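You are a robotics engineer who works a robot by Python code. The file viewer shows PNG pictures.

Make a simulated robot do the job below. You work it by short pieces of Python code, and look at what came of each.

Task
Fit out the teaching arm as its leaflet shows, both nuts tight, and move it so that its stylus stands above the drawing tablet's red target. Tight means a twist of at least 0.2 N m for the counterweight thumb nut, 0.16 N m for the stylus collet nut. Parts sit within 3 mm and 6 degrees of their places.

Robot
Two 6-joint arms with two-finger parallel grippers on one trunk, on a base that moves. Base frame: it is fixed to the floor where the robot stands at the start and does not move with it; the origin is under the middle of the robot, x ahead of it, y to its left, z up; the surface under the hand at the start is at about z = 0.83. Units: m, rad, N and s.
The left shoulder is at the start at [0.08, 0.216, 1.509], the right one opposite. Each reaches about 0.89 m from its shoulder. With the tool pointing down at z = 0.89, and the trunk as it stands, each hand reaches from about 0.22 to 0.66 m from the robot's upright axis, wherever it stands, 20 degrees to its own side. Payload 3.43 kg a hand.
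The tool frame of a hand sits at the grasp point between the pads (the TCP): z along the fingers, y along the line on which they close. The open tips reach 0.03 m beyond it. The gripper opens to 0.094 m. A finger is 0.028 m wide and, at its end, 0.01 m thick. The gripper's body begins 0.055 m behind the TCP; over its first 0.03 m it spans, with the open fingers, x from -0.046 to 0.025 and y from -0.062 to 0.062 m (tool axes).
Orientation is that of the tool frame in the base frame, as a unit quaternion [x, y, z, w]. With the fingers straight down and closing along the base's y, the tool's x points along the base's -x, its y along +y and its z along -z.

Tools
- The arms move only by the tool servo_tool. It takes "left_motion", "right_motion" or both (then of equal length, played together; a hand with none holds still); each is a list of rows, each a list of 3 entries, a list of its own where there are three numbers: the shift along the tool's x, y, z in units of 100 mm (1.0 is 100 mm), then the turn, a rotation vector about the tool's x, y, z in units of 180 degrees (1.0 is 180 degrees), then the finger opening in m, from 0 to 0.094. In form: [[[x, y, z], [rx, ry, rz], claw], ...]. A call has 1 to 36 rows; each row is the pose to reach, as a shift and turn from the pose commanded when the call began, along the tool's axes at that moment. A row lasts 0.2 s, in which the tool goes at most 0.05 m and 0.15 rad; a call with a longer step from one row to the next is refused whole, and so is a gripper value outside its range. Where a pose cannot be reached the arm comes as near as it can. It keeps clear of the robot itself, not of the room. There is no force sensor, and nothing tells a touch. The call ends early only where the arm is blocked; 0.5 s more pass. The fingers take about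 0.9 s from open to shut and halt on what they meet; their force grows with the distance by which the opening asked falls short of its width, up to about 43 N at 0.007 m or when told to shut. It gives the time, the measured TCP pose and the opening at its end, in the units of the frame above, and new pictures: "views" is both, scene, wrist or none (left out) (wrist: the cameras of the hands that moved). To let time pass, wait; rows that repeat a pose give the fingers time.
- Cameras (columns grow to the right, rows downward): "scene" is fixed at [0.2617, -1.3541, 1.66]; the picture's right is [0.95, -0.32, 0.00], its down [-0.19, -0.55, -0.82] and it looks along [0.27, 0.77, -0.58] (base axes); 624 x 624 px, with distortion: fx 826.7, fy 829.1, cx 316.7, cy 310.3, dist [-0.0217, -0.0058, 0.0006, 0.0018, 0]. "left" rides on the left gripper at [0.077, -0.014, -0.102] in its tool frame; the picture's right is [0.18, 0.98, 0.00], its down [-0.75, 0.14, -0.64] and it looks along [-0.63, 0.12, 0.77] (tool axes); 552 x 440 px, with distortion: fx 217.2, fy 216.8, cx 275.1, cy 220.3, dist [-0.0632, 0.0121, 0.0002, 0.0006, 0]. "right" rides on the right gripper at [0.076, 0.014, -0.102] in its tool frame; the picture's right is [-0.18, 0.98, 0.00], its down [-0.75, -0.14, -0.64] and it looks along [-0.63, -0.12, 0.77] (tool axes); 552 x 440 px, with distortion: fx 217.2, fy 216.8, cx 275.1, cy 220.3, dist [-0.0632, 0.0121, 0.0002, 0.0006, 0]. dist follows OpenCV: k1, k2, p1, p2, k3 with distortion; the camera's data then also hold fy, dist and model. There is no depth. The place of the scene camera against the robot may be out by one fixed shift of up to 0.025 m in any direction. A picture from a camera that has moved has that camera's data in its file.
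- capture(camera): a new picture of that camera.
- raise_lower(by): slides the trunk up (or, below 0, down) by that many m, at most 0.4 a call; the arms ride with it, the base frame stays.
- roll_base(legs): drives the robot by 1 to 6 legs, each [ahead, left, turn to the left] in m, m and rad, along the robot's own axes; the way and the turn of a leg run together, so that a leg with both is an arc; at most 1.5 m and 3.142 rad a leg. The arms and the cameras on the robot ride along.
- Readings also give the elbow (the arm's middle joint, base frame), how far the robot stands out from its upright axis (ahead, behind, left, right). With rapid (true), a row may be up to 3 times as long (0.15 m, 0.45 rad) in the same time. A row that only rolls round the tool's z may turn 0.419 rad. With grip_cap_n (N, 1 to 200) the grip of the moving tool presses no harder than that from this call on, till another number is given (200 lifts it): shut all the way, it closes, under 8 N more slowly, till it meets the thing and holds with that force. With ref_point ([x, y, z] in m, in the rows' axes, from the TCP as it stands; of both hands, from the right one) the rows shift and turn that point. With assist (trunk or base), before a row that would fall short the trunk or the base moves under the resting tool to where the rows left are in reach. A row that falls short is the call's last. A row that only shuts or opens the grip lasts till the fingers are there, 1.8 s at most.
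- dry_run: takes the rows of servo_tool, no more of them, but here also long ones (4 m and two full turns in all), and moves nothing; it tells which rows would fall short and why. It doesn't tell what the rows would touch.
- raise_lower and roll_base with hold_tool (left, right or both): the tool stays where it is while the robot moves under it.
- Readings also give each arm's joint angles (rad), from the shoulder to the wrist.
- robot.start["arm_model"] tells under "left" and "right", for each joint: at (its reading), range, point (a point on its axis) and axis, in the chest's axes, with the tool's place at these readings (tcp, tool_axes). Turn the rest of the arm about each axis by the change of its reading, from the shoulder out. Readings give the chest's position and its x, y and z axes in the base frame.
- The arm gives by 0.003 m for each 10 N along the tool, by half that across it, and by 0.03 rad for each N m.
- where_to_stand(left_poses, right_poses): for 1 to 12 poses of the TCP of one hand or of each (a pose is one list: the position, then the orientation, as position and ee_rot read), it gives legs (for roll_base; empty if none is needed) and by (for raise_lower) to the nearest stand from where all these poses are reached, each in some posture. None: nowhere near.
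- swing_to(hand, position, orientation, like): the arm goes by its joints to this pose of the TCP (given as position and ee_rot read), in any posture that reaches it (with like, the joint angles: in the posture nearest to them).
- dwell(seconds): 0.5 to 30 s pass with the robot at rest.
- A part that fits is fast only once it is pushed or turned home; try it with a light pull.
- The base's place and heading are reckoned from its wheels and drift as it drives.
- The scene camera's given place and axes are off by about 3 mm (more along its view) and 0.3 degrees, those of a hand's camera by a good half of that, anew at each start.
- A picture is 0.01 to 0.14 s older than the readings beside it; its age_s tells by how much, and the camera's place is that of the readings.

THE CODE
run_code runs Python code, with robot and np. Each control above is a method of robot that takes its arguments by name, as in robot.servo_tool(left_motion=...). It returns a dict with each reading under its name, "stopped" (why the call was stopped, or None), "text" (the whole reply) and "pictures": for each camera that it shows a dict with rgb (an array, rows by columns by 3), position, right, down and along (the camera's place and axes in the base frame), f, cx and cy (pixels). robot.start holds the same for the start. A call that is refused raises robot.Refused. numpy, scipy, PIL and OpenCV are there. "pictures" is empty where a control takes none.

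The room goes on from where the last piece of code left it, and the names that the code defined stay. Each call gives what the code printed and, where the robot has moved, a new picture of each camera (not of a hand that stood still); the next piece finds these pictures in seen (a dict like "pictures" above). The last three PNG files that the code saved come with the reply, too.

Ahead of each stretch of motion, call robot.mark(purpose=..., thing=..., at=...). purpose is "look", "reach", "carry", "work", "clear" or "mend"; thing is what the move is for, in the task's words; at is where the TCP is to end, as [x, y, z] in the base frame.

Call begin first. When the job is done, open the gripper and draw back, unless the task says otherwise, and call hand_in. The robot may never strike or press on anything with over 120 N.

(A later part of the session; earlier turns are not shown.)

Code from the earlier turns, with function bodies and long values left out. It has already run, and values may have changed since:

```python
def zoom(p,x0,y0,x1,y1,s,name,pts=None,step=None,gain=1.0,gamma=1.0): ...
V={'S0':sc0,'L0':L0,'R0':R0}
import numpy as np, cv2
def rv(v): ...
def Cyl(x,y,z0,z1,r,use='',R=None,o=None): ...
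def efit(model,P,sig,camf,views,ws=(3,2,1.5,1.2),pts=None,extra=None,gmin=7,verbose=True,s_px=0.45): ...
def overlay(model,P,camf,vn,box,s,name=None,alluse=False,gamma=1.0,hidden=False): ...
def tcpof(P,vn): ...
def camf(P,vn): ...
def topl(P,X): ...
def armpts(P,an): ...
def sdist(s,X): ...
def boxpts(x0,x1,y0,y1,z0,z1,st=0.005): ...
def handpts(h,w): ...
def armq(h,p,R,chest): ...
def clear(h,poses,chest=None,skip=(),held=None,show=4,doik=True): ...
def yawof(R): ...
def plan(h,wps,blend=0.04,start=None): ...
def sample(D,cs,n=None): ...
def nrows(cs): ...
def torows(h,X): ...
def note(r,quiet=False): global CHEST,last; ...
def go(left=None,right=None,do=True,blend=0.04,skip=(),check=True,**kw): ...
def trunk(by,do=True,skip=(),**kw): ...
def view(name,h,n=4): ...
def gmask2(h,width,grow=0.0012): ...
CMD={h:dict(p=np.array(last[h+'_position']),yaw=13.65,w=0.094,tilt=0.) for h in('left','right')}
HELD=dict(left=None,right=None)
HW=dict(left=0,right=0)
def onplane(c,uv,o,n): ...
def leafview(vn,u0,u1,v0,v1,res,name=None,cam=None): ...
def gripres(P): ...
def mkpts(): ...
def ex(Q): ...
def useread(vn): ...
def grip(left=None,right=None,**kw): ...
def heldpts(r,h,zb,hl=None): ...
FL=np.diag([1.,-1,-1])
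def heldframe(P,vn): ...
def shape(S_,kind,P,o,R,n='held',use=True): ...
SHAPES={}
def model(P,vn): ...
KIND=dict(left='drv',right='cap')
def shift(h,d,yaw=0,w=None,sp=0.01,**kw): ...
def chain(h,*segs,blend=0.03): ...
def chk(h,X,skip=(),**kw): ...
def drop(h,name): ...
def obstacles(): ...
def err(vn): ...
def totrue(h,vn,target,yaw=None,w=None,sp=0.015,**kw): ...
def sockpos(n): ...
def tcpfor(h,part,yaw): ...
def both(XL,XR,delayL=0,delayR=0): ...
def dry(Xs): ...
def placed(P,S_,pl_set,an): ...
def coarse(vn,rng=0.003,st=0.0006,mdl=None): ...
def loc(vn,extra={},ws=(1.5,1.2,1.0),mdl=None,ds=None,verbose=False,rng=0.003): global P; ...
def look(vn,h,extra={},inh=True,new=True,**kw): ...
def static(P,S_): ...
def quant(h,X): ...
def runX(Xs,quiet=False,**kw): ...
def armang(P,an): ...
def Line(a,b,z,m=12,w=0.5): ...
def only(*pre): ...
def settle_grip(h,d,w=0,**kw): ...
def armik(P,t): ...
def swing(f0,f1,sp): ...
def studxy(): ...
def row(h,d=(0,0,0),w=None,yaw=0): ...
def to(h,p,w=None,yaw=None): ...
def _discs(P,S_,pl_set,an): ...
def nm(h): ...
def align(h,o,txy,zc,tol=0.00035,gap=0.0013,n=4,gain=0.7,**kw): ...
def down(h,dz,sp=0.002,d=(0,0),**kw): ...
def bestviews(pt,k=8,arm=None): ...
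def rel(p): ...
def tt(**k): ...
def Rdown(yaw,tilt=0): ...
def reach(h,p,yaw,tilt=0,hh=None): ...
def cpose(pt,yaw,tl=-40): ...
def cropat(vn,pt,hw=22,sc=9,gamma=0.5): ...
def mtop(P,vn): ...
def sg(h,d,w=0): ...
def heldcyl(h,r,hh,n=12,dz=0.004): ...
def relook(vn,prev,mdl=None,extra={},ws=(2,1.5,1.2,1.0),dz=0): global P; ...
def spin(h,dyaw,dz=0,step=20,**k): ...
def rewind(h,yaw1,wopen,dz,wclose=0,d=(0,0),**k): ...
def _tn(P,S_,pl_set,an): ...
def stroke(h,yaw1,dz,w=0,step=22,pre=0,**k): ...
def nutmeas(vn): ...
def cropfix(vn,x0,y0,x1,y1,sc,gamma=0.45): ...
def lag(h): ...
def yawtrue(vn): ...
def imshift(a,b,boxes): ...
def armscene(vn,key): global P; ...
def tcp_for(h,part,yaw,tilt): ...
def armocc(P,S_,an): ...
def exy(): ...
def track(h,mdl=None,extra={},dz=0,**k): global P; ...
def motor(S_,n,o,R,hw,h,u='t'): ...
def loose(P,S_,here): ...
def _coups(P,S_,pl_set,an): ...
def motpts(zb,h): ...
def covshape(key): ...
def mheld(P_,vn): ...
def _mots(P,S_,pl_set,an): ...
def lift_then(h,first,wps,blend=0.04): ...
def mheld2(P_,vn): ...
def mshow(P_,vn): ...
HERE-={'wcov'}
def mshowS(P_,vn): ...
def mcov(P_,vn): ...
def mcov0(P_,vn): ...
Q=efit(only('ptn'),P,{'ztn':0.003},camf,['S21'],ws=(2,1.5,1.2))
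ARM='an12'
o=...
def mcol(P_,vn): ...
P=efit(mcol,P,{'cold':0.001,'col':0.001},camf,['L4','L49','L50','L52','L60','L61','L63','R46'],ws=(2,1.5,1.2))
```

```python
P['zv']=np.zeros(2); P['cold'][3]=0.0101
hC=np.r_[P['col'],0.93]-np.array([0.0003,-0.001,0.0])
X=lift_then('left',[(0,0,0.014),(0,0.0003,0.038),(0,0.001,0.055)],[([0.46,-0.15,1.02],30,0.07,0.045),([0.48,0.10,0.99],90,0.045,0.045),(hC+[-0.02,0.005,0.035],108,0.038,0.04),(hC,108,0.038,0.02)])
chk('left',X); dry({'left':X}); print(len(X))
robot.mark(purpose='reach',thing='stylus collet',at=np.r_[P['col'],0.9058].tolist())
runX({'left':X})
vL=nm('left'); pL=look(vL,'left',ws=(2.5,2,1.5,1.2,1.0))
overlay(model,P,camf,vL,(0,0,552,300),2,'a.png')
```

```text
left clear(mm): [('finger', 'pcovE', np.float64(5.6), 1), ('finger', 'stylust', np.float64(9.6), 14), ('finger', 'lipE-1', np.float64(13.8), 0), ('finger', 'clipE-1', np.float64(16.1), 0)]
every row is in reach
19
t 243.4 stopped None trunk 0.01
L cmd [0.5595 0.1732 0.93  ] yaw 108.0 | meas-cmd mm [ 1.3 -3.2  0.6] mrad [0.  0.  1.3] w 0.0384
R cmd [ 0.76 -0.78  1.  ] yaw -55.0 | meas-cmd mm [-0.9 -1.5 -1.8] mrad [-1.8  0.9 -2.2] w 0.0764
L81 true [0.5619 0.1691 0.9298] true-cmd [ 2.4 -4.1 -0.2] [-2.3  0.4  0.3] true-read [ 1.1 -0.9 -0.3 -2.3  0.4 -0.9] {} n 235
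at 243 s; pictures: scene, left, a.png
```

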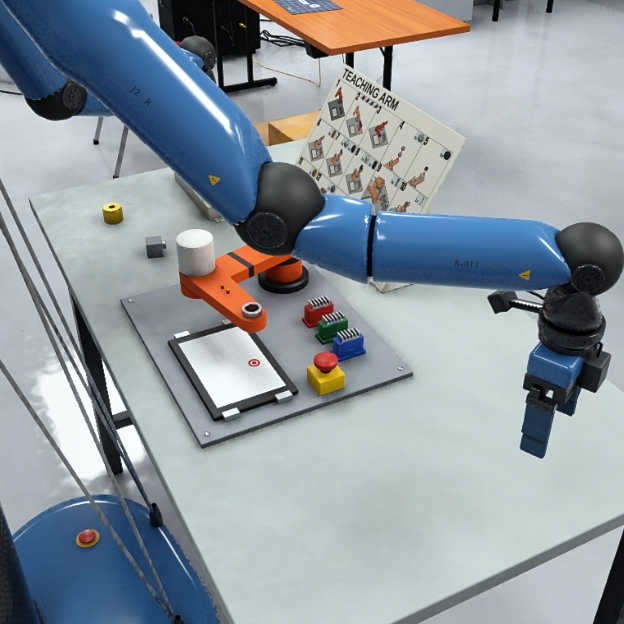

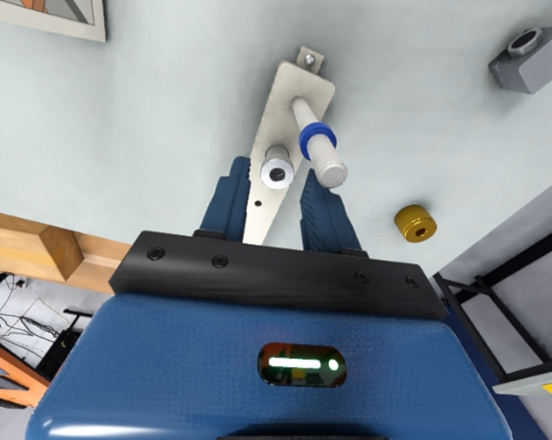

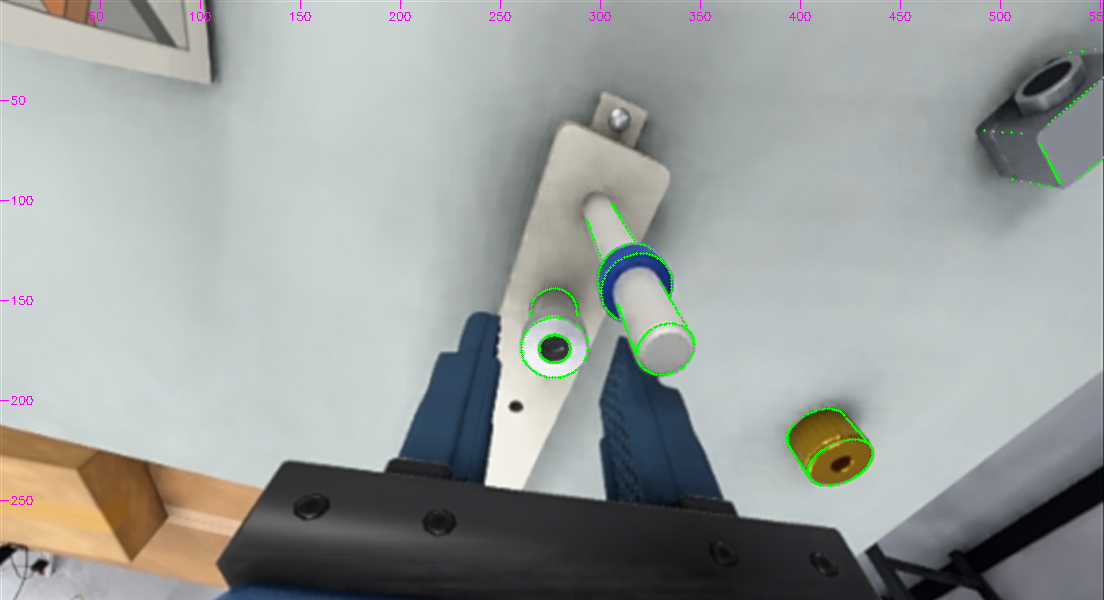

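```python
tL=np.r_[P['col'],0.9058]-(err('L81')*0.5+np.array([0.0005,-0.0015,0])*0.5)
X=chain('left',[(tL,108,0.038,0.01)]); chk('left',X,skip=('collet',)); runX({'left':X})
pL=track('left',extra=dict(col=0.0003)); off=np.r_[P['col'],0.9058]-pL; print('L off',(off*1000).round(2))
if np.linalg.norm(off)<0.003:
    runX({'left':sg('left',off*0.8)})
    pL=track('left',extra=dict(col=0.0005))
    vL=[v for v in V if v[0]=='L'][-1]; p,R=tcpof(P,vL); d=(np.r_[P['col'],P['cold'][1]]-p)@R; print('top in tool',(d*1000).round(2))
    overlay(model,P,camf,vL,(200,110,400,270),5,'a.png',gamma=0.8)
```

```text
left clear(mm): [('body', 'stylust', np.float64(16.7), 2), ('finger', 'stylusc', np.float64(22.2), 0), ('finger', 'stylust', np.float64(24.9), 0), ('finger', 'stylus', np.float64(25.4), 0)]
t 244.6 stopped None trunk 0.01
L cmd [0.5583 0.175  0.9059] yaw 108.0 | meas-cmd mm [-0.9 -2.6  0.5] mrad [-1.2 -1.6  1.3] w 0.0384
R cmd [ 0.76 -0.78  1.  ] yaw -55.0 | meas-cmd mm [-0.9 -1.4 -1.7] mrad [-1.8  0.9 -2.2] w 0.0764
L82 true [0.5592 0.1729 0.9053] true-cmd [ 0.9 -2.  -0.6] [-2.9  1.3 -1.7] true-read [ 1.8  0.5 -0.6 -1.7  2.9 -2.9] {'col': array([0.5598, 0.1725])} n 206  | other n 176
   held/tcp [0.5592 0.1729 0.9053]
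L off [ 0.6  -0.48  0.53]
t 245.5 stopped None trunk 0.01
L cmd [0.5588 0.1746 0.9063] yaw 108.0 | meas-cmd mm [-0.2 -1.9  1.9] mrad [-1.2 -1.6  1.3] w 0.0243
R cmd [ 0.76 -0.78  1.  ] yaw -55.0 | meas-cmd mm [-0.9 -1.4 -1.7] mrad [-1.8  0.9 -2.2] w 0.0764
L83 true [0.5604 0.1725 0.9061] true-cmd [ 1.6 -2.1 -0.2] [-2.3  1.  -1.8] true-read [ 1.8 -0.2 -1.6 -1.1  2.6 -3. ] {'col': array([0.5604, 0.1728])} n 186  | other n 186
   held/tcp [0.5604 0.1725 0.9061]
top in tool [-0.36 -0.13 22.84]
at 246 s; pictures: scene, left, a.png
```

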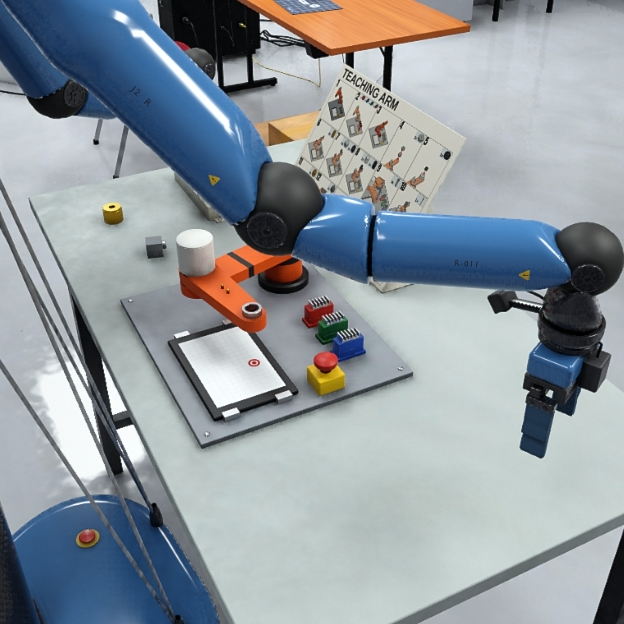

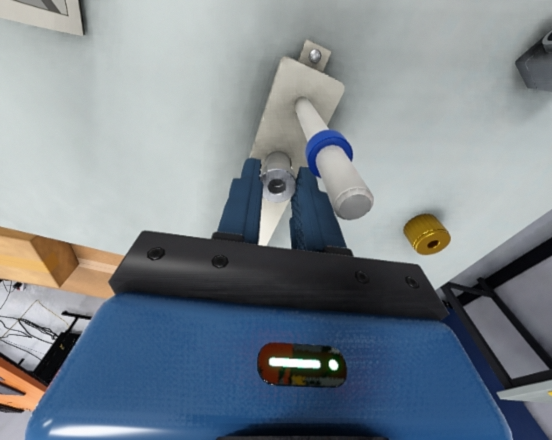

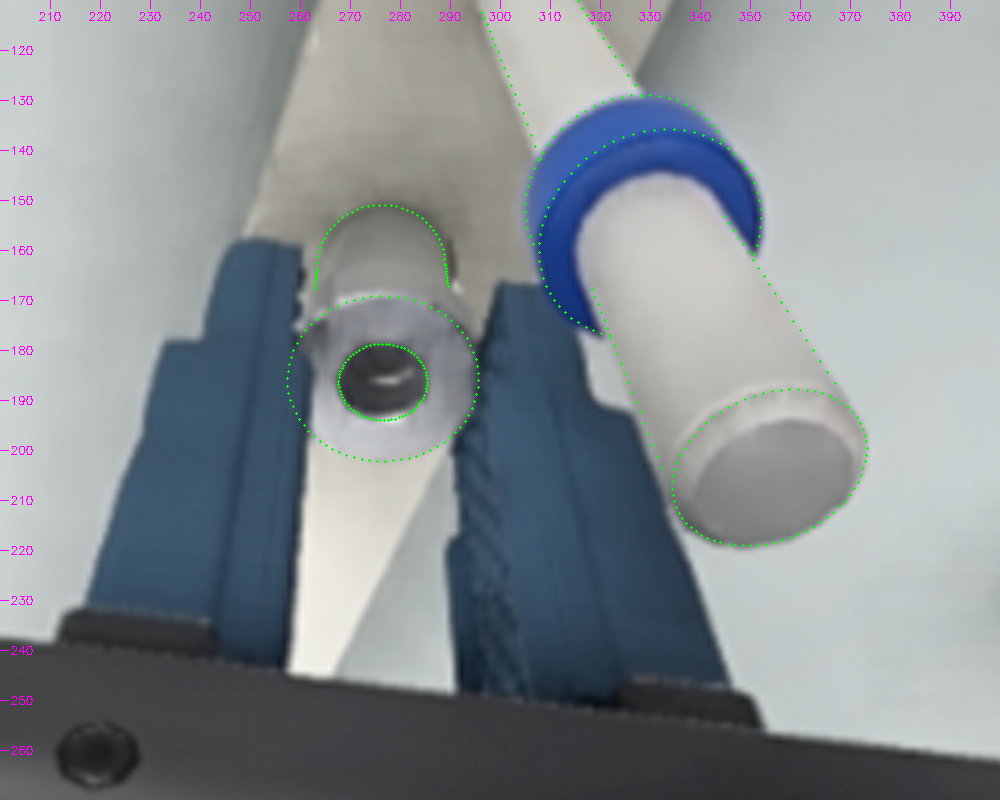

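```python
HERE-={'collet'}; P['colL']=0.05
def _colshape(S_,P,o,R,n,u):   # o: centre of the collet's top face
    r,_,hh,rb,rh=P['cold']; S_[n]=dict(Cyl(0,0,-hh,0,r,u('t'),R,o),halo=0.001); S_[n+'b']=dict(Cyl(0,0,-P['colL'],-hh,rb,u('sb'),R,o),m=8); S_[n+'h']=dict(Cyl(0,0,-1e-4,0,rh,u('t'),R,o),n=16)
SHAPES['collet']=_colshape; KIND['left']='collet'; P['in_left']=np.array([-0.00036,-0.0001,0.02284,0,0,0]); HW['left']=0.025
robot.mark(purpose='carry',thing='stylus collet',at=np.r_[armpts(P,P[ARM])[2],0.974].tolist())
runX({'left':np.array([row('left',(-0.0002,0,z_)) for z_ in(0.008,0.022,0.036,0.044)])})
vL=nm('left'); view(vL,'left'); V[vL]['held']=None; loc(vL,ws=(2.5,2,1.5,1.2,1.0)); V[vL]['held']='collet'
overlay(model,P,camf,vL,(240,110,320,210),9,'a.png',gamma=0.8)
zoom(V[vL],240,110,320,210,9,'b.png',step=10)
```

```text
t 246.7 stopped None trunk 0.01
L cmd [0.5586 0.1746 0.9503] yaw 108.0 | meas-cmd mm [-0.7 -2.8  0.9] mrad [-1.2 -1.6  1.3] w 0.0243
R cmd [ 0.76 -0.78  1.  ] yaw -55.0 | meas-cmd mm [-0.9 -1.4 -1.7] mrad [-1.8  0.9 -2.2] w 0.0764
L84 true [0.5597 0.1713 0.9517] true-cmd [ 1.2 -3.3  1.3] [ 0.6 -3.1 -0.3] true-read [ 1.8 -0.5  1.   1.8 -1.5 -1.5] {} n 172
at 247 s; pictures: scene, left, a.png, b.png
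```

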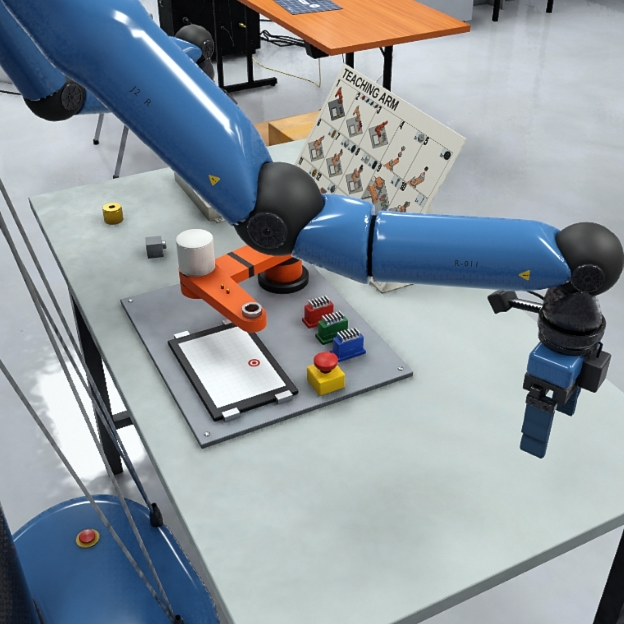

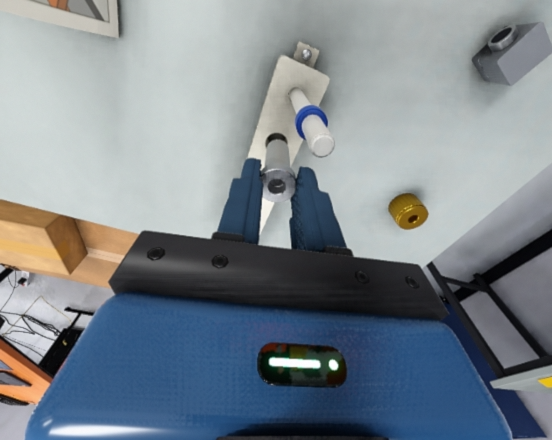

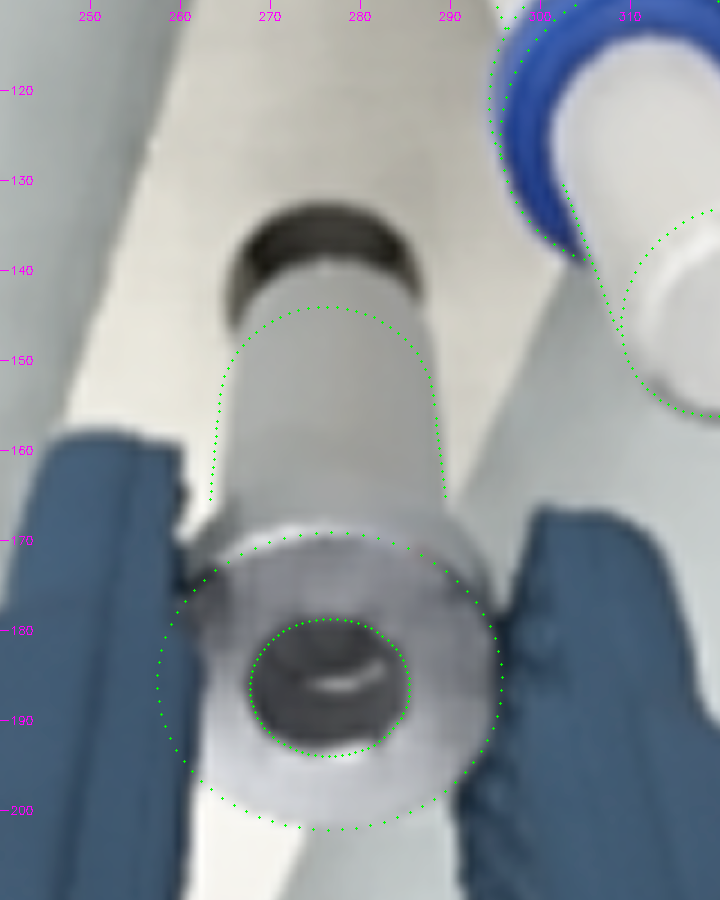

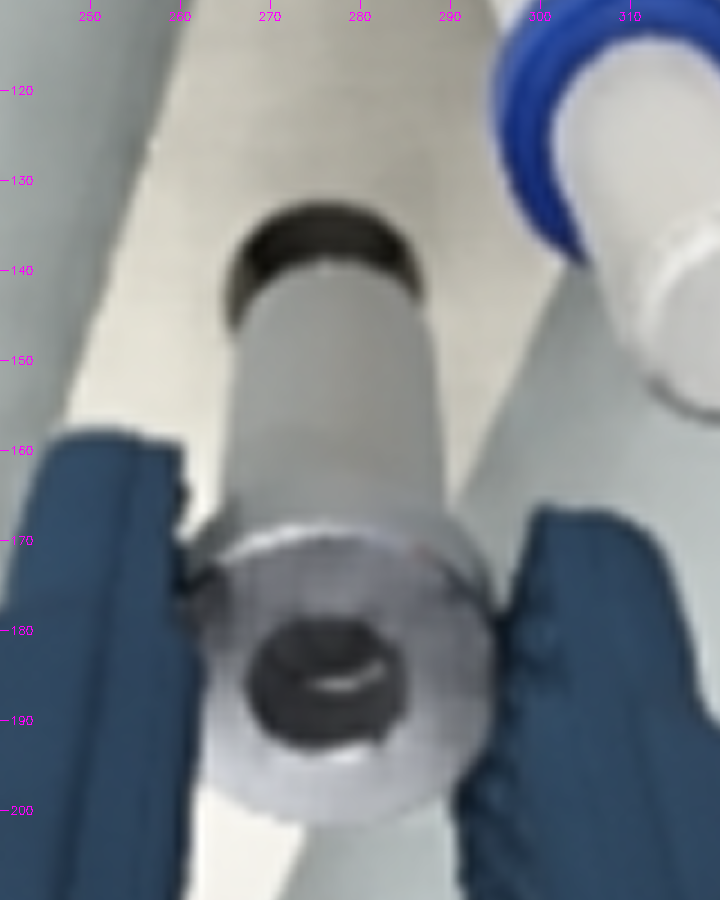

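```python
import inspect
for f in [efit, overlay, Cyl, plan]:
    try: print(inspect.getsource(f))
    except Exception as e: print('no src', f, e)
zoom(V['L84'],200,100,340,240,6,'a.png',step=10,gamma=0.6)
```

```text
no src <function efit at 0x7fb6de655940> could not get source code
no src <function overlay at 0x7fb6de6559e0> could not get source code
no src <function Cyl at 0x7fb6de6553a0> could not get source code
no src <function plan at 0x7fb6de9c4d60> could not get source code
at 247 s; pictures: a.png
```

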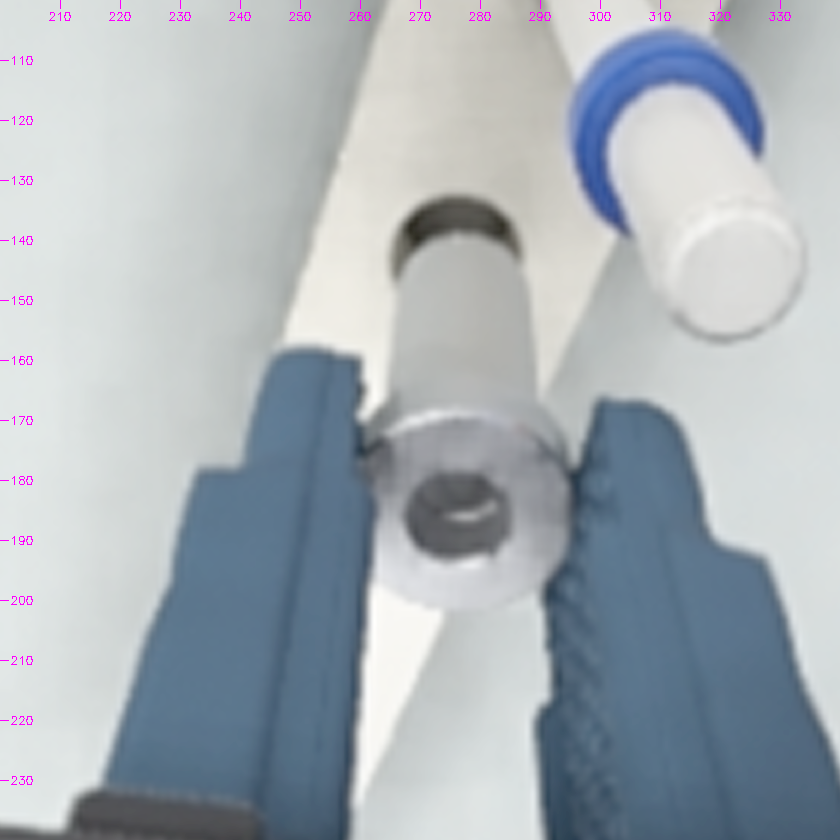

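```python
P['colL']=0.061; P['cold'][3]=0.0096
def mcol2(P_,vn):
    S_=mcol(P_,vn); return S_
Q=efit(mcol2,P,{'colL':0.01,'cold':[1e-6,1e-6,1e-6,0.001,1e-6]},camf,['L84'],ws=(3,2,1.5,1.0))
print(Q['colL'],Q['cold'],[ (o[0],len(o[1])) for o in efit.obs['L84']])
overlay(mcol2,Q,camf,'L84',(230,110,330,210),8,'a.png',gamma=0.6)
print(heldframe(Q,'L84'))
zoom(V['L84'],0,0,552,440,2,'b.png',step=50,gamma=0.8)
```

```text
Traceback (most recent call last):
  File "code203", line 4, in <module>
    Q=efit(mcol2,P,{'colL':0.01,'cold':[1e-6,1e-6,1e-6,0.001,1e-6]},camf,['L84'],ws=(3,2,1.5,1.0))
  File "code203", line 3, in mcol2
    S_=mcol(P_,vn); return S_
  File "code196", line 8, in mcol
    S_['collet']['use']='tb'; return S_
    ~~^^^^^^^^^^
KeyError: 'collet'
at 247 s; pictures: none, as the robot has not moved
```

```python
S_=model(P,'L84'); print(S_.keys()); print(V['L84'].keys(), V['L84']['held'])
print({k:(v['use'],v.get('n'),v.get('m')) for k,v in S_.items() if v['use']})
```

```text
dict_keys(['sr', 'srp0', 'srp1', 'sg', 'sgp0', 'sgp1', 'sb', 'sbp0', 'sbp1', 'yb', 'wh', 'tg', 'pe', 'nut', 'camb', 'stylus', 'stylusc', 'stylust', 'a1', 'a2', 'a2b', 'a3', 'a4', 'a5', 'a6', 'a7', 'ring', 'ringi', 'stud', 'l1-1', 'l2-1', 'l11', 'l21', 'boS', 'biS', 'shaftS', 'clipS-1', 'clipS1', 'boE', 'biE', 'shaftE', 'clipE-1', 'clipE1', 'cpin0', 'cpin1', 'lipS-1', 'lipS1', 'lipE-1', 'lipE1', 'pred', 'predf0', 'predf1', 'predf2', 'predf3', 'predf4', 'predf5', 'pgreen', 'pgreenf0', 'pgreenf1', 'pgreenf2', 'pgreenf3', 'pgreenf4', 'pgreenf5', 'pblue', 'pbluef0', 'pbluef1', 'pbluef2', 'pbluef3', 'pbluef4', 'pbluef5', 'pcap', 'pcaps', 'disc1', 'disc1h', 'disc2', 'disc2h', 'ptn', 'ptnh', 'pcE', 'pcEh', 'pcS', 'pcSh', 'pcovE', 'pcovS', 'held', 'heldb', 'heldh'])
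dict_keys(['position', 'right', 'down', 'along', 'f', 'cx', 'cy', 'fy', 'dist', 'model', 'age_s', 'rgb', 'cam', 'here', 'arm', 'placed', 'cmd', 'tcp', 'width', 'mask', 'read', 'readq', 'held', 'sp']) collet
{'sr': ('tb', None, None), 'srp0': ('b', 12, None), 'srp1': ('b', 12, None), 'sg': ('tb', None, None), 'sgp0': ('b', 12, None), 'sgp1': ('b', 12, None), 'sb': ('tb', None, None), 'sbp0': ('b', 12, None), 'sbp1': ('b', 12, None), 'yb': ('tb', None, None), 'wh': ('t', None, 20), 'tg': ('t', 24, None), 'nut': ('tbs', None, None), 'camb': ('ts', None, None), 'stylus': ('s', None, 10), 'stylusc': ('tb', 24, None), 'stylust': ('ts', 20, None), 'a3': ('t', None, None), 'ring': ('tb', None, None), 'ringi': ('t', None, None), 'stud': ('tbs', 10, 10), 'l1-1': ('t', None, 12), 'l2-1': ('t', None, 12), 'l11': ('t', None, 12), 'l21': ('t', None, 12), 'boS': ('t', None, None), 'biS': ('t', None, None), 'shaftS': ('t', 10, None), 'clipS-1': ('t', None, 6), 'clipS1': ('t', None, 6), 'boE': ('t', None, None), 'biE': ('t', None, None), 'shaftE': ('t', 10, None), 'clipE-1': ('t', None, 6), 'clipE1': ('t', None, 6), 'cpin0': ('b', 12, None), 'cpin1': ('b', 12, None), 'lipS-1': ('t', None, 6), 'lipS1': ('t', None, 6), 'lipE-1': ('t', None, 6), 'lipE1': ('t', None, 6), 'predf0': ('t', None, 5), 'predf1': ('t', None, 5), 'predf2': ('t', None, 5), 'predf3': ('t', None, 5), 'predf4': ('t', None, 5), 'predf5': ('t', None, 5), 'pgreenf0': ('t', None, 5), 'pgreenf1': ('t', None, 5), 'pgreenf2': ('t', None, 5), 'pgreenf3': ('t', None, 5), 'pgreenf4': ('t', None, 5), 'pgreenf5': ('t', None, 5), 'pbluef0': ('t', None, 5), 'pbluef1': ('t', None, 5), 'pbluef2': ('t', None, 5), 'pbluef3': ('t', None, 5), 'pbluef4': ('t', None, 5), 'pbluef5': ('t', None, 5), 'pcap': ('tb', None, None), 'disc2': ('t', None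, None), 'disc2h': ('t', 16, None), 'ptn': ('tb', None, None), 'ptnh': ('t', 16, None), 'pcE': ('t', None, None), 'pcEh': ('t', 16, None), 'pcS': ('t', None, None), 'pcSh': ('t', 16, None), 'pcovE': ('tbs', None, None), 'pcovS': ('tbs', None, None), 'held': ('t', None, None), 'heldb': ('sb', None, 8), 'heldh': ('t', 16, None)}
at 247 s; pictures: none, as the robot has not moved
```

```python
def mheldc(P_,vn):
    S_=model(P_,vn)
    for k in S_: S_[k]=dict(S_[k],use=S_[k]['use'] if k.startswith('held') else '')
    return S_
Q=efit(mheldc,P,{'colL':0.01,'cold':[1e-6,1e-6,1e-6,0.001,1e-6],'in_left':[0.0005,0.0003,1e-6,1e-6,1e-6,1e-6]},camf,['L84'],ws=(3,2,1.5,1.0))
print(Q['colL'],Q['cold'],Q['in_left'],[ (o[0],len(o[1])) for o in efit.obs['L84']])
overlay(mheldc,Q,camf,'L84',(230,110,330,210),8,'a.png',gamma=0.6)
print(heldframe(Q,'L84'))
zoom(V['L84'],0,0,552,440,2,'b.png',step=50,gamma=0.8)
```

```text
{'L84': (60, 0.36)}
  colL 0.0621 +- [0.62]
  cold [0.0127 0.8833 0.0099 0.0101 0.0059] +- [0.   0.   0.   0.12 0.  ]
  in_left [-0.0002  0.0002  0.0228 -0.     -0.      0.    ] +- [0.08 0.08 0.   0.   0.   0.  ]
0.06212783005520373 [0.0127 0.8833 0.0099 0.0101 0.0059] [-0.0002  0.0002  0.0228 -0.     -0.      0.    ] [('held', 18), ('heldb', 26), ('heldh', 16)]
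(array([0.5595, 0.1714, 0.9288]), array([[ 0.3088,  0.9511, -0.0031],
       [-0.9511,  0.3088, -0.0006],
       [ 0.0004,  0.0032,  1.    ]]))
at 247 s; pictures: a.png, b.png
```

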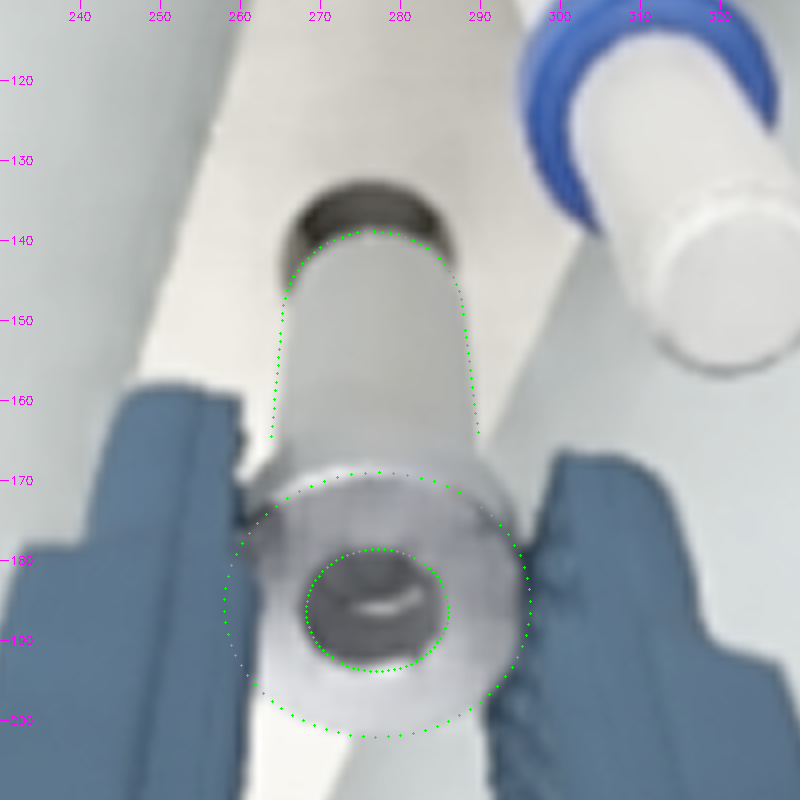

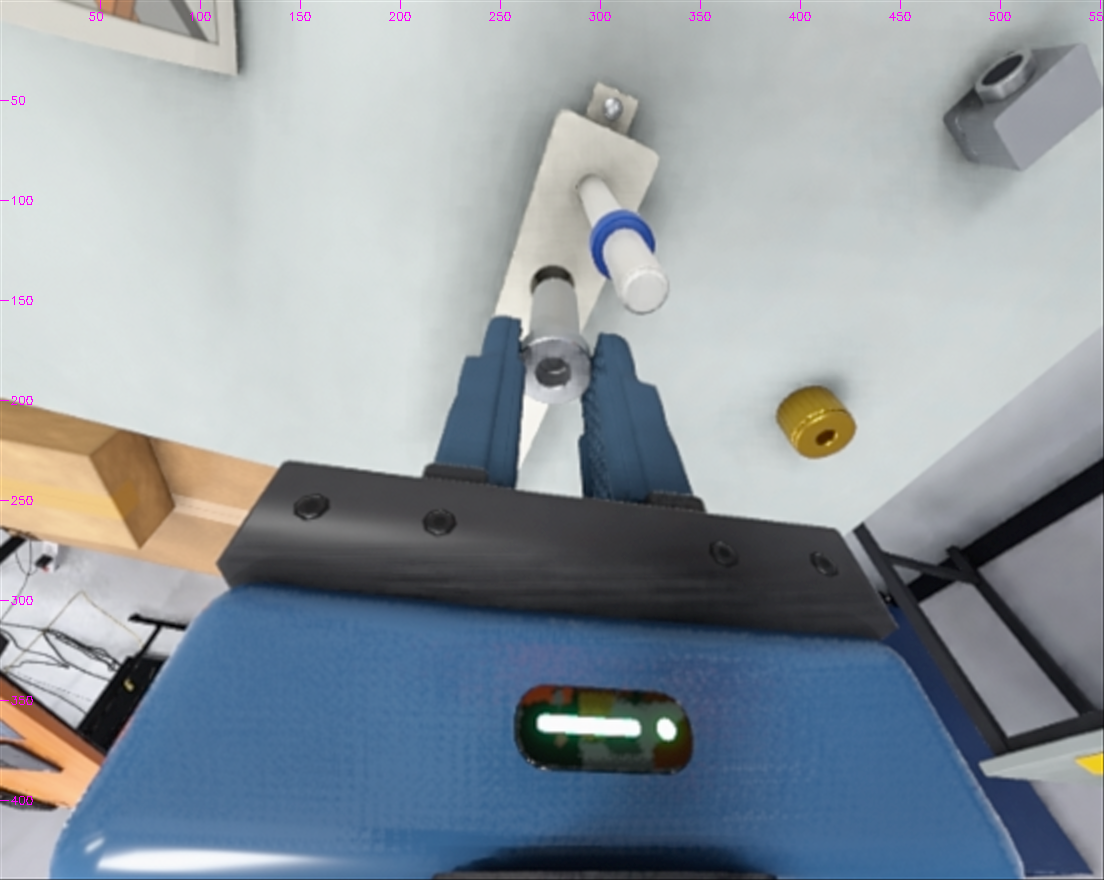

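```python
P=Q
def heldpts_down(h,parts,n=12,dz=0.004):
    q=P['in_'+h]; R=FL@rv(q[3:]); a=np.linspace(0,2*np.pi,n,endpoint=False)
    return np.array([q[:3]+R@[r*np.cos(t_),r*np.sin(t_),z_] for r,z0,z1 in parts for t_ in a for z_ in np.linspace(z0,z1,max(2,int((z1-z0)/dz)+1))])
HELD['left']=heldpts_down('left',[(0.0127,-0.01,0),(0.0101,-0.062,-0.01)])
print(HELD['left'].min(0),HELD['left'].max(0))
s,e,t,d1,d2=armpts(P,P[ARM]); print(s,e,t)
yC=-14
hov=tcp_for('left',np.r_[t,0.9408+0.062+0.009],yC,0)-np.array([0.0005,-0.002,0]); print(hov)
wps=[([0.535,0.172,0.985],104,0,0.03),([0.515,0.11,1.024],90,0,0.045),([0.54,-0.2,1.028],25,0,0.045),([0.532,-0.32,1.036],0,0,0.04),(hov,yC,0,0.025)]
X=chain('left',wps,blend=0.05); print(len(X)); print(X.round(3))
chk('left',X); dry({'left':X})
```

```text
[-0.0129 -0.0125  0.0228] [0.0125 0.0129 0.0848]
[ 0.6218 -0.1684] [ 0.4567 -0.2402] [ 0.5059 -0.3919]
[ 0.5052 -0.39    1.0346]
19
[[  0.553   0.174   0.958 107.071   0.      0.   ]
 [  0.538   0.168   0.981 103.792   0.      0.   ]
 [  0.525   0.141   1.005  96.957   0.      0.   ]
 [  0.518   0.104   1.019  88.955   0.      0.   ]
 [  0.519   0.067   1.024  80.953   0.      0.   ]
 [  0.522   0.029   1.025  72.951   0.      0.   ]
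 [  0.525  -0.009   1.026  64.949   0.      0.   ]
 [  0.528  -0.048   1.026  56.947   0.      0.   ]
 [  0.531  -0.086   1.027  48.945   0.      0.   ]
 [  0.534  -0.124   1.027  40.942   0.      0.   ]
 [  0.537  -0.162   1.028  32.94    0.      0.   ]
 [  0.538  -0.2     1.029  24.938   0.      0.   ]
 [  0.537  -0.239   1.031  16.936   0.      0.   ]
 [  0.535  -0.277   1.033   8.972   0.      0.   ]
 [  0.531  -0.31    1.035   2.095   0.      0.   ]
 [  0.524  -0.338   1.035  -3.559   0.      0.   ]
 [  0.516  -0.362   1.035  -8.308   0.      0.   ]
 [  0.508  -0.382   1.035 -12.482   0.      0.   ]
 [  0.505  -0.39    1.035 -14.      0.      0.   ]]
left clear(mm): [('held', 'ring', np.float64(9.0), 18), ('held', 'ringi', np.float64(9.0), 18), ('finger', 'stylust', np.float64(16.1), 2), ('held', 'a7', np.float64(18.7), 18)]
every row is in reach
at 247 s; pictures: scene
```

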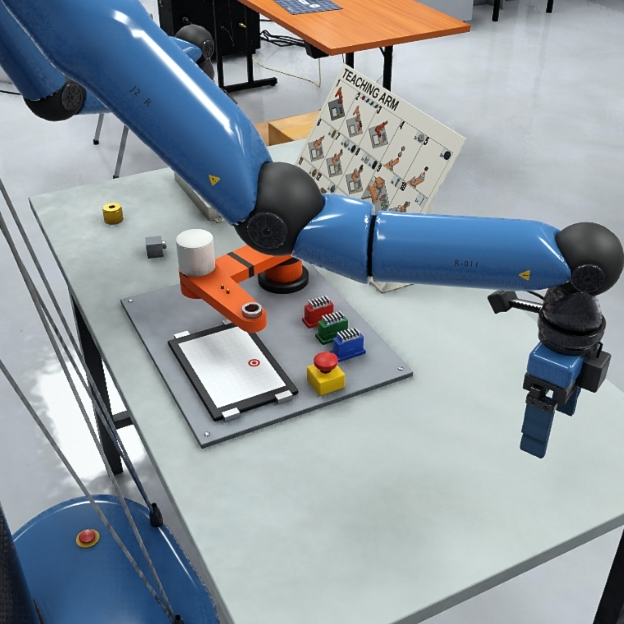

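```python
robot.mark(purpose='carry',thing='collet',at=[float(v) for v in tcp_for('left',np.r_[t,0.9508],yC,0).round(4)])
runX({'left':X})
P['an13']=P['an12'].copy(); ARM='an13'
vn=nm('left'); o=look(vn,'left',extra={'an13':0.004},ws=(2.5,2,1.5,1.2,1.0)); print(vn, armpts(P,P[ARM])[2], P['in_left'])
overlay(model,P,camf,vn,(216,70,336,210),7,'a.png',gamma=0.8)
zoom(V[vn],216,70,336,210,7,'b.png',step=10,gamma=0.8)
```

```text
t 251.0 stopped None trunk 0.01
L cmd [ 0.5052 -0.39    1.0346] yaw -14.0 | meas-cmd mm [ 0.  -2.6  0.7] mrad [ 4.2  1.5 -0.1] w 0.0243
R cmd [ 0.76 -0.78  1.  ] yaw -55.0 | meas-cmd mm [-0.8 -1.6 -1.9] mrad [-1.8  0.9 -2.2] w 0.0764
L85 true [ 0.5056 -0.3923  1.0337] true-cmd [ 0.4 -2.3 -1. ] [3.  1.4 0.5] true-read [ 0.4  0.3 -1.1 -1.3 -0.1  0.6] {'an13': array([ 3.5516, -1.258 ]), 'in_left': array([-0.0004,  0.0001,  0.0228, -0.    , -0.    , -0.    ])} n 508
  held part at [ 0.5059 -0.3923  1.0108] yaw -13.97
L85 [ 0.5058 -0.3919] [-0.0004  0.0001  0.0228 -0.     -0.     -0.    ]
at 251 s; pictures: scene, left, a.png, b.png
```

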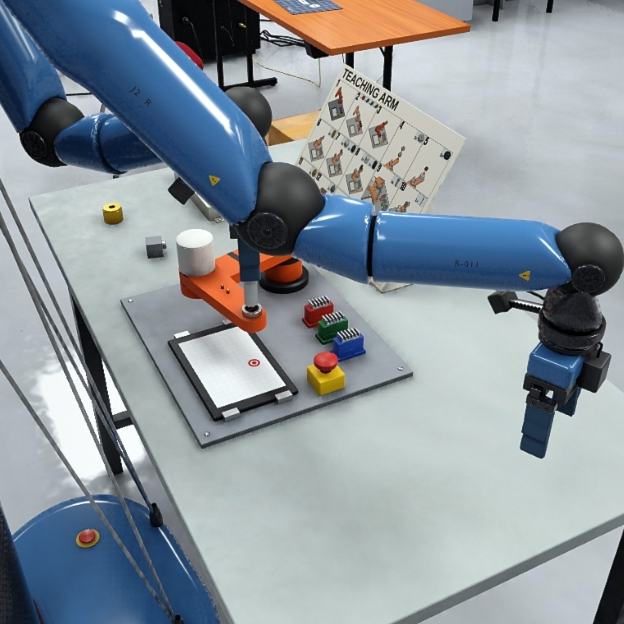

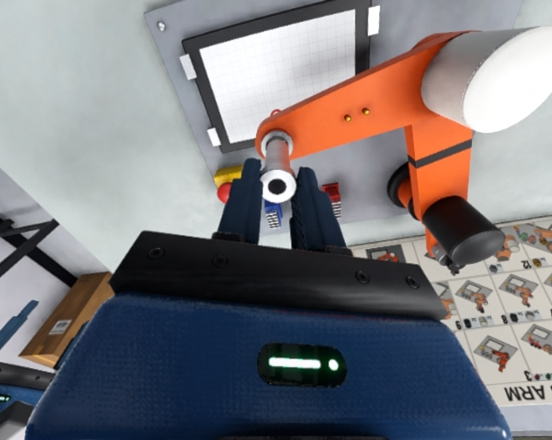

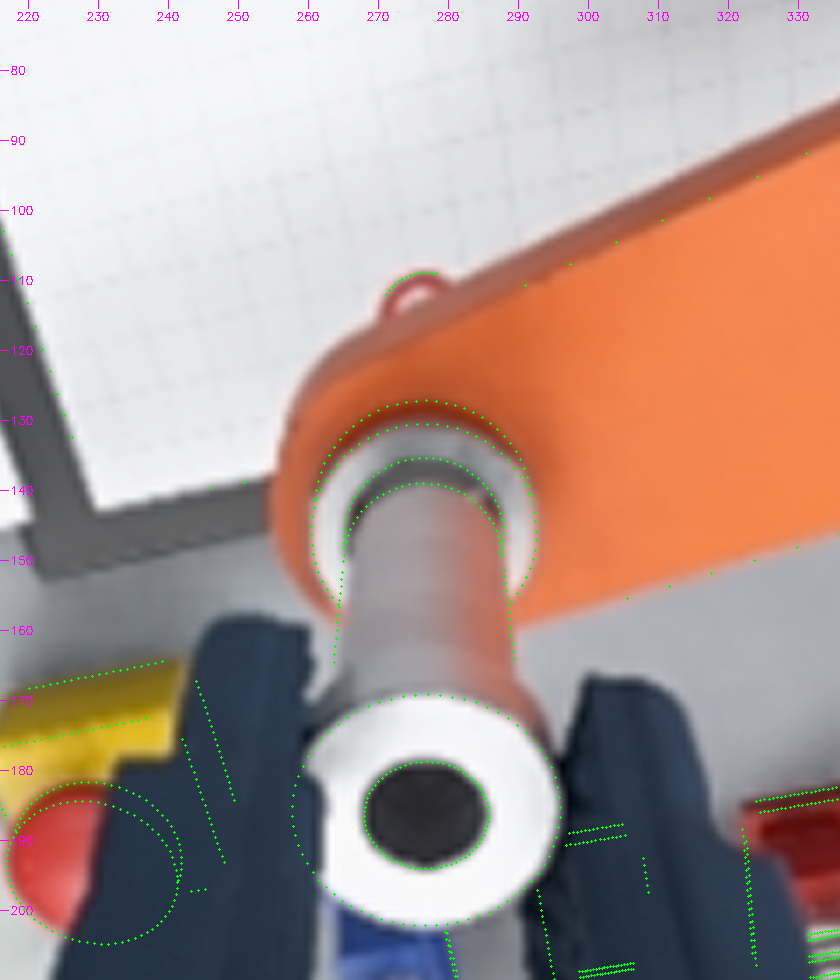

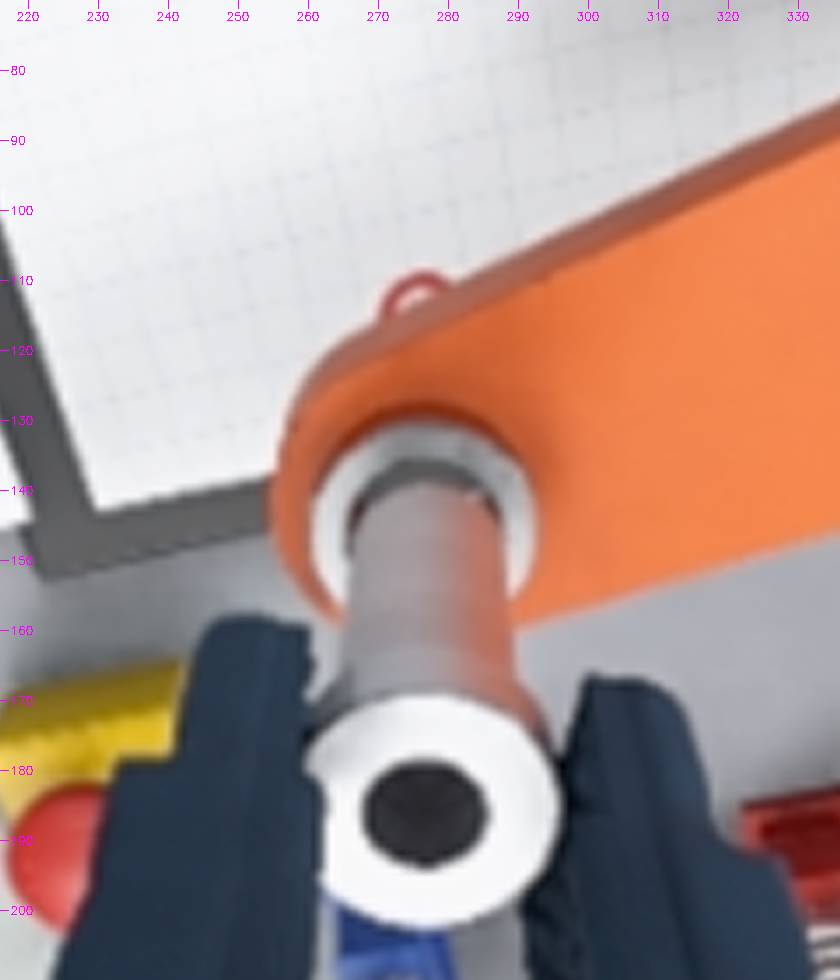

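```python
sn=nm('scene') if False else None
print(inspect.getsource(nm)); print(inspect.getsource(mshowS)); 
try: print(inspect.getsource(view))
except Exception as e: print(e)
print([k for k in V if k[0]=='S'])
```

```text
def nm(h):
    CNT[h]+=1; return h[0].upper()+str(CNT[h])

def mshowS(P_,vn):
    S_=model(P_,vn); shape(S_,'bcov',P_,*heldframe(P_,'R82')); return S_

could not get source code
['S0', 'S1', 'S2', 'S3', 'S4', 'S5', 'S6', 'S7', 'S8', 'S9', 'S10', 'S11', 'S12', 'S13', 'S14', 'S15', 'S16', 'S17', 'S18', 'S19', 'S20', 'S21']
at 251 s; pictures: none, as the robot has not moved
```

```python
view('S22','scene',4)
def withheld(wv,kind):
    def f(P_,vn):
        S_=model(P_,vn); shape(S_,kind,P_,*heldframe(P_,wv)); return S_
    return f
overlay(withheld('L85','collet'),P,camf,'S22',(225,270,280,335),14,'a.png',gamma=0.8)
zoom(V['S22'],225,270,280,335,14,'b.png',step=10,gamma=0.8)
```

```text
at 251 s; pictures: a.png, b.png
```

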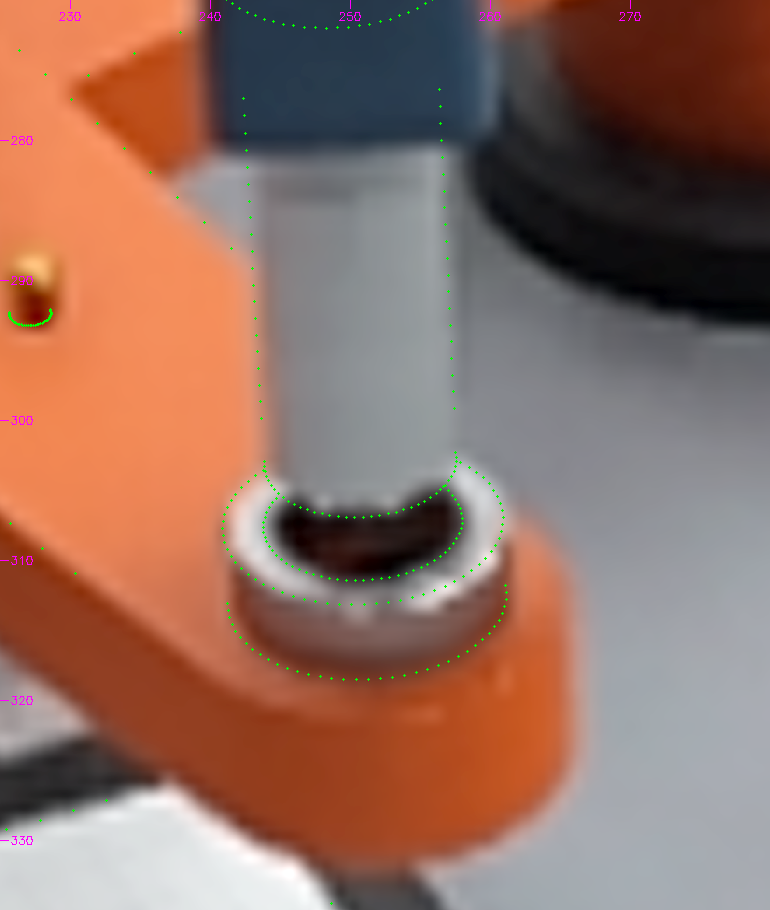

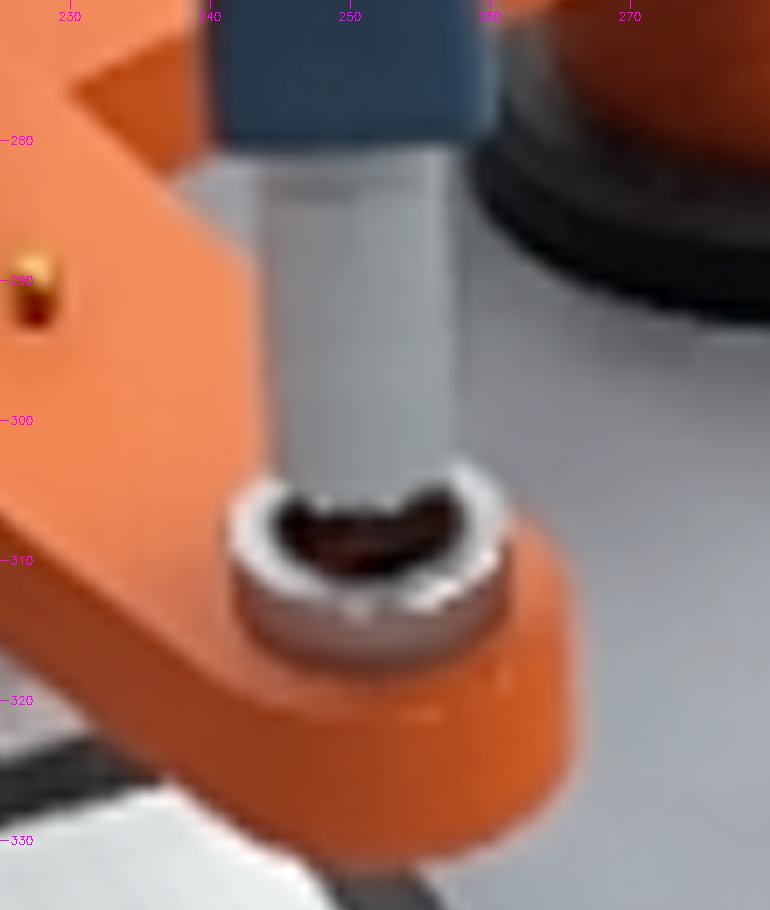

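```python
down('left',0.011,sp=0.004)
o=track('left',extra={'an13':0.003}); print(armpts(P,P[ARM])[2], err(list(V)[-1]))
vn=list(V)[-1]
zoom(V[vn],236,100,316,210,8,'b.png',step=10,gamma=0.8)
```

```text
t 251.7 stopped None trunk 0.01
L cmd [ 0.5052 -0.39    1.0236] yaw -14.0 | meas-cmd mm [ 0.1 -3.   2.9] mrad [4.2 1.5 1.8] w 0.0243
R cmd [ 0.76 -0.78  1.  ] yaw -55.0 | meas-cmd mm [-0.9 -1.5 -1.6] mrad [-1.8  0.9 -2.2] w 0.0764
L86 true [ 0.5058 -0.3922  1.0246] true-cmd [ 0.6 -2.2  0.9] [2.9 2.2 2.5] true-read [ 0.5  0.8 -1.4 -1.3  0.7  0.6] n 486 {'an13': array([ 3.5521, -1.2583])} | other n 484
   held/tcp [ 0.5061 -0.3922  1.0017]
[ 0.5058 -0.392 ] [ 0.0006 -0.0022  0.0009]
at 252 s; pictures: scene, left, b.png
```

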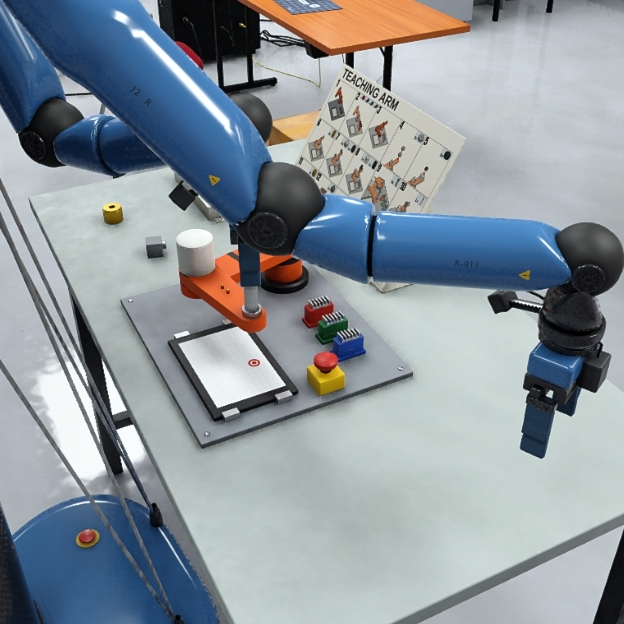

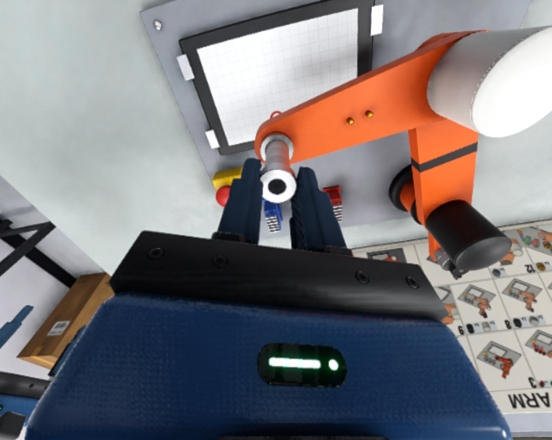

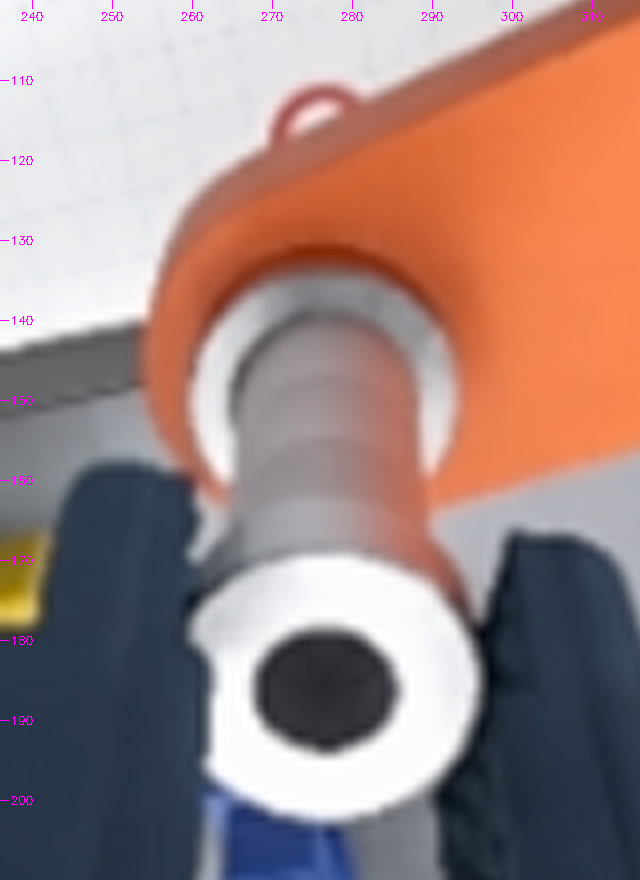

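```python
view('S23','scene',4)
overlay(model,P,camf,'L86',(254,125,300,171),18,'a.png',gamma=1.0)
zoom(V['L86'],254,125,300,171,18,'b.png',step=5,gamma=1.0)
zoom(V['S23'],232,285,270,323,20,'c.png',step=5,gamma=0.8)
```

```text
at 252 s; pictures: a.png, b.png, c.png
```

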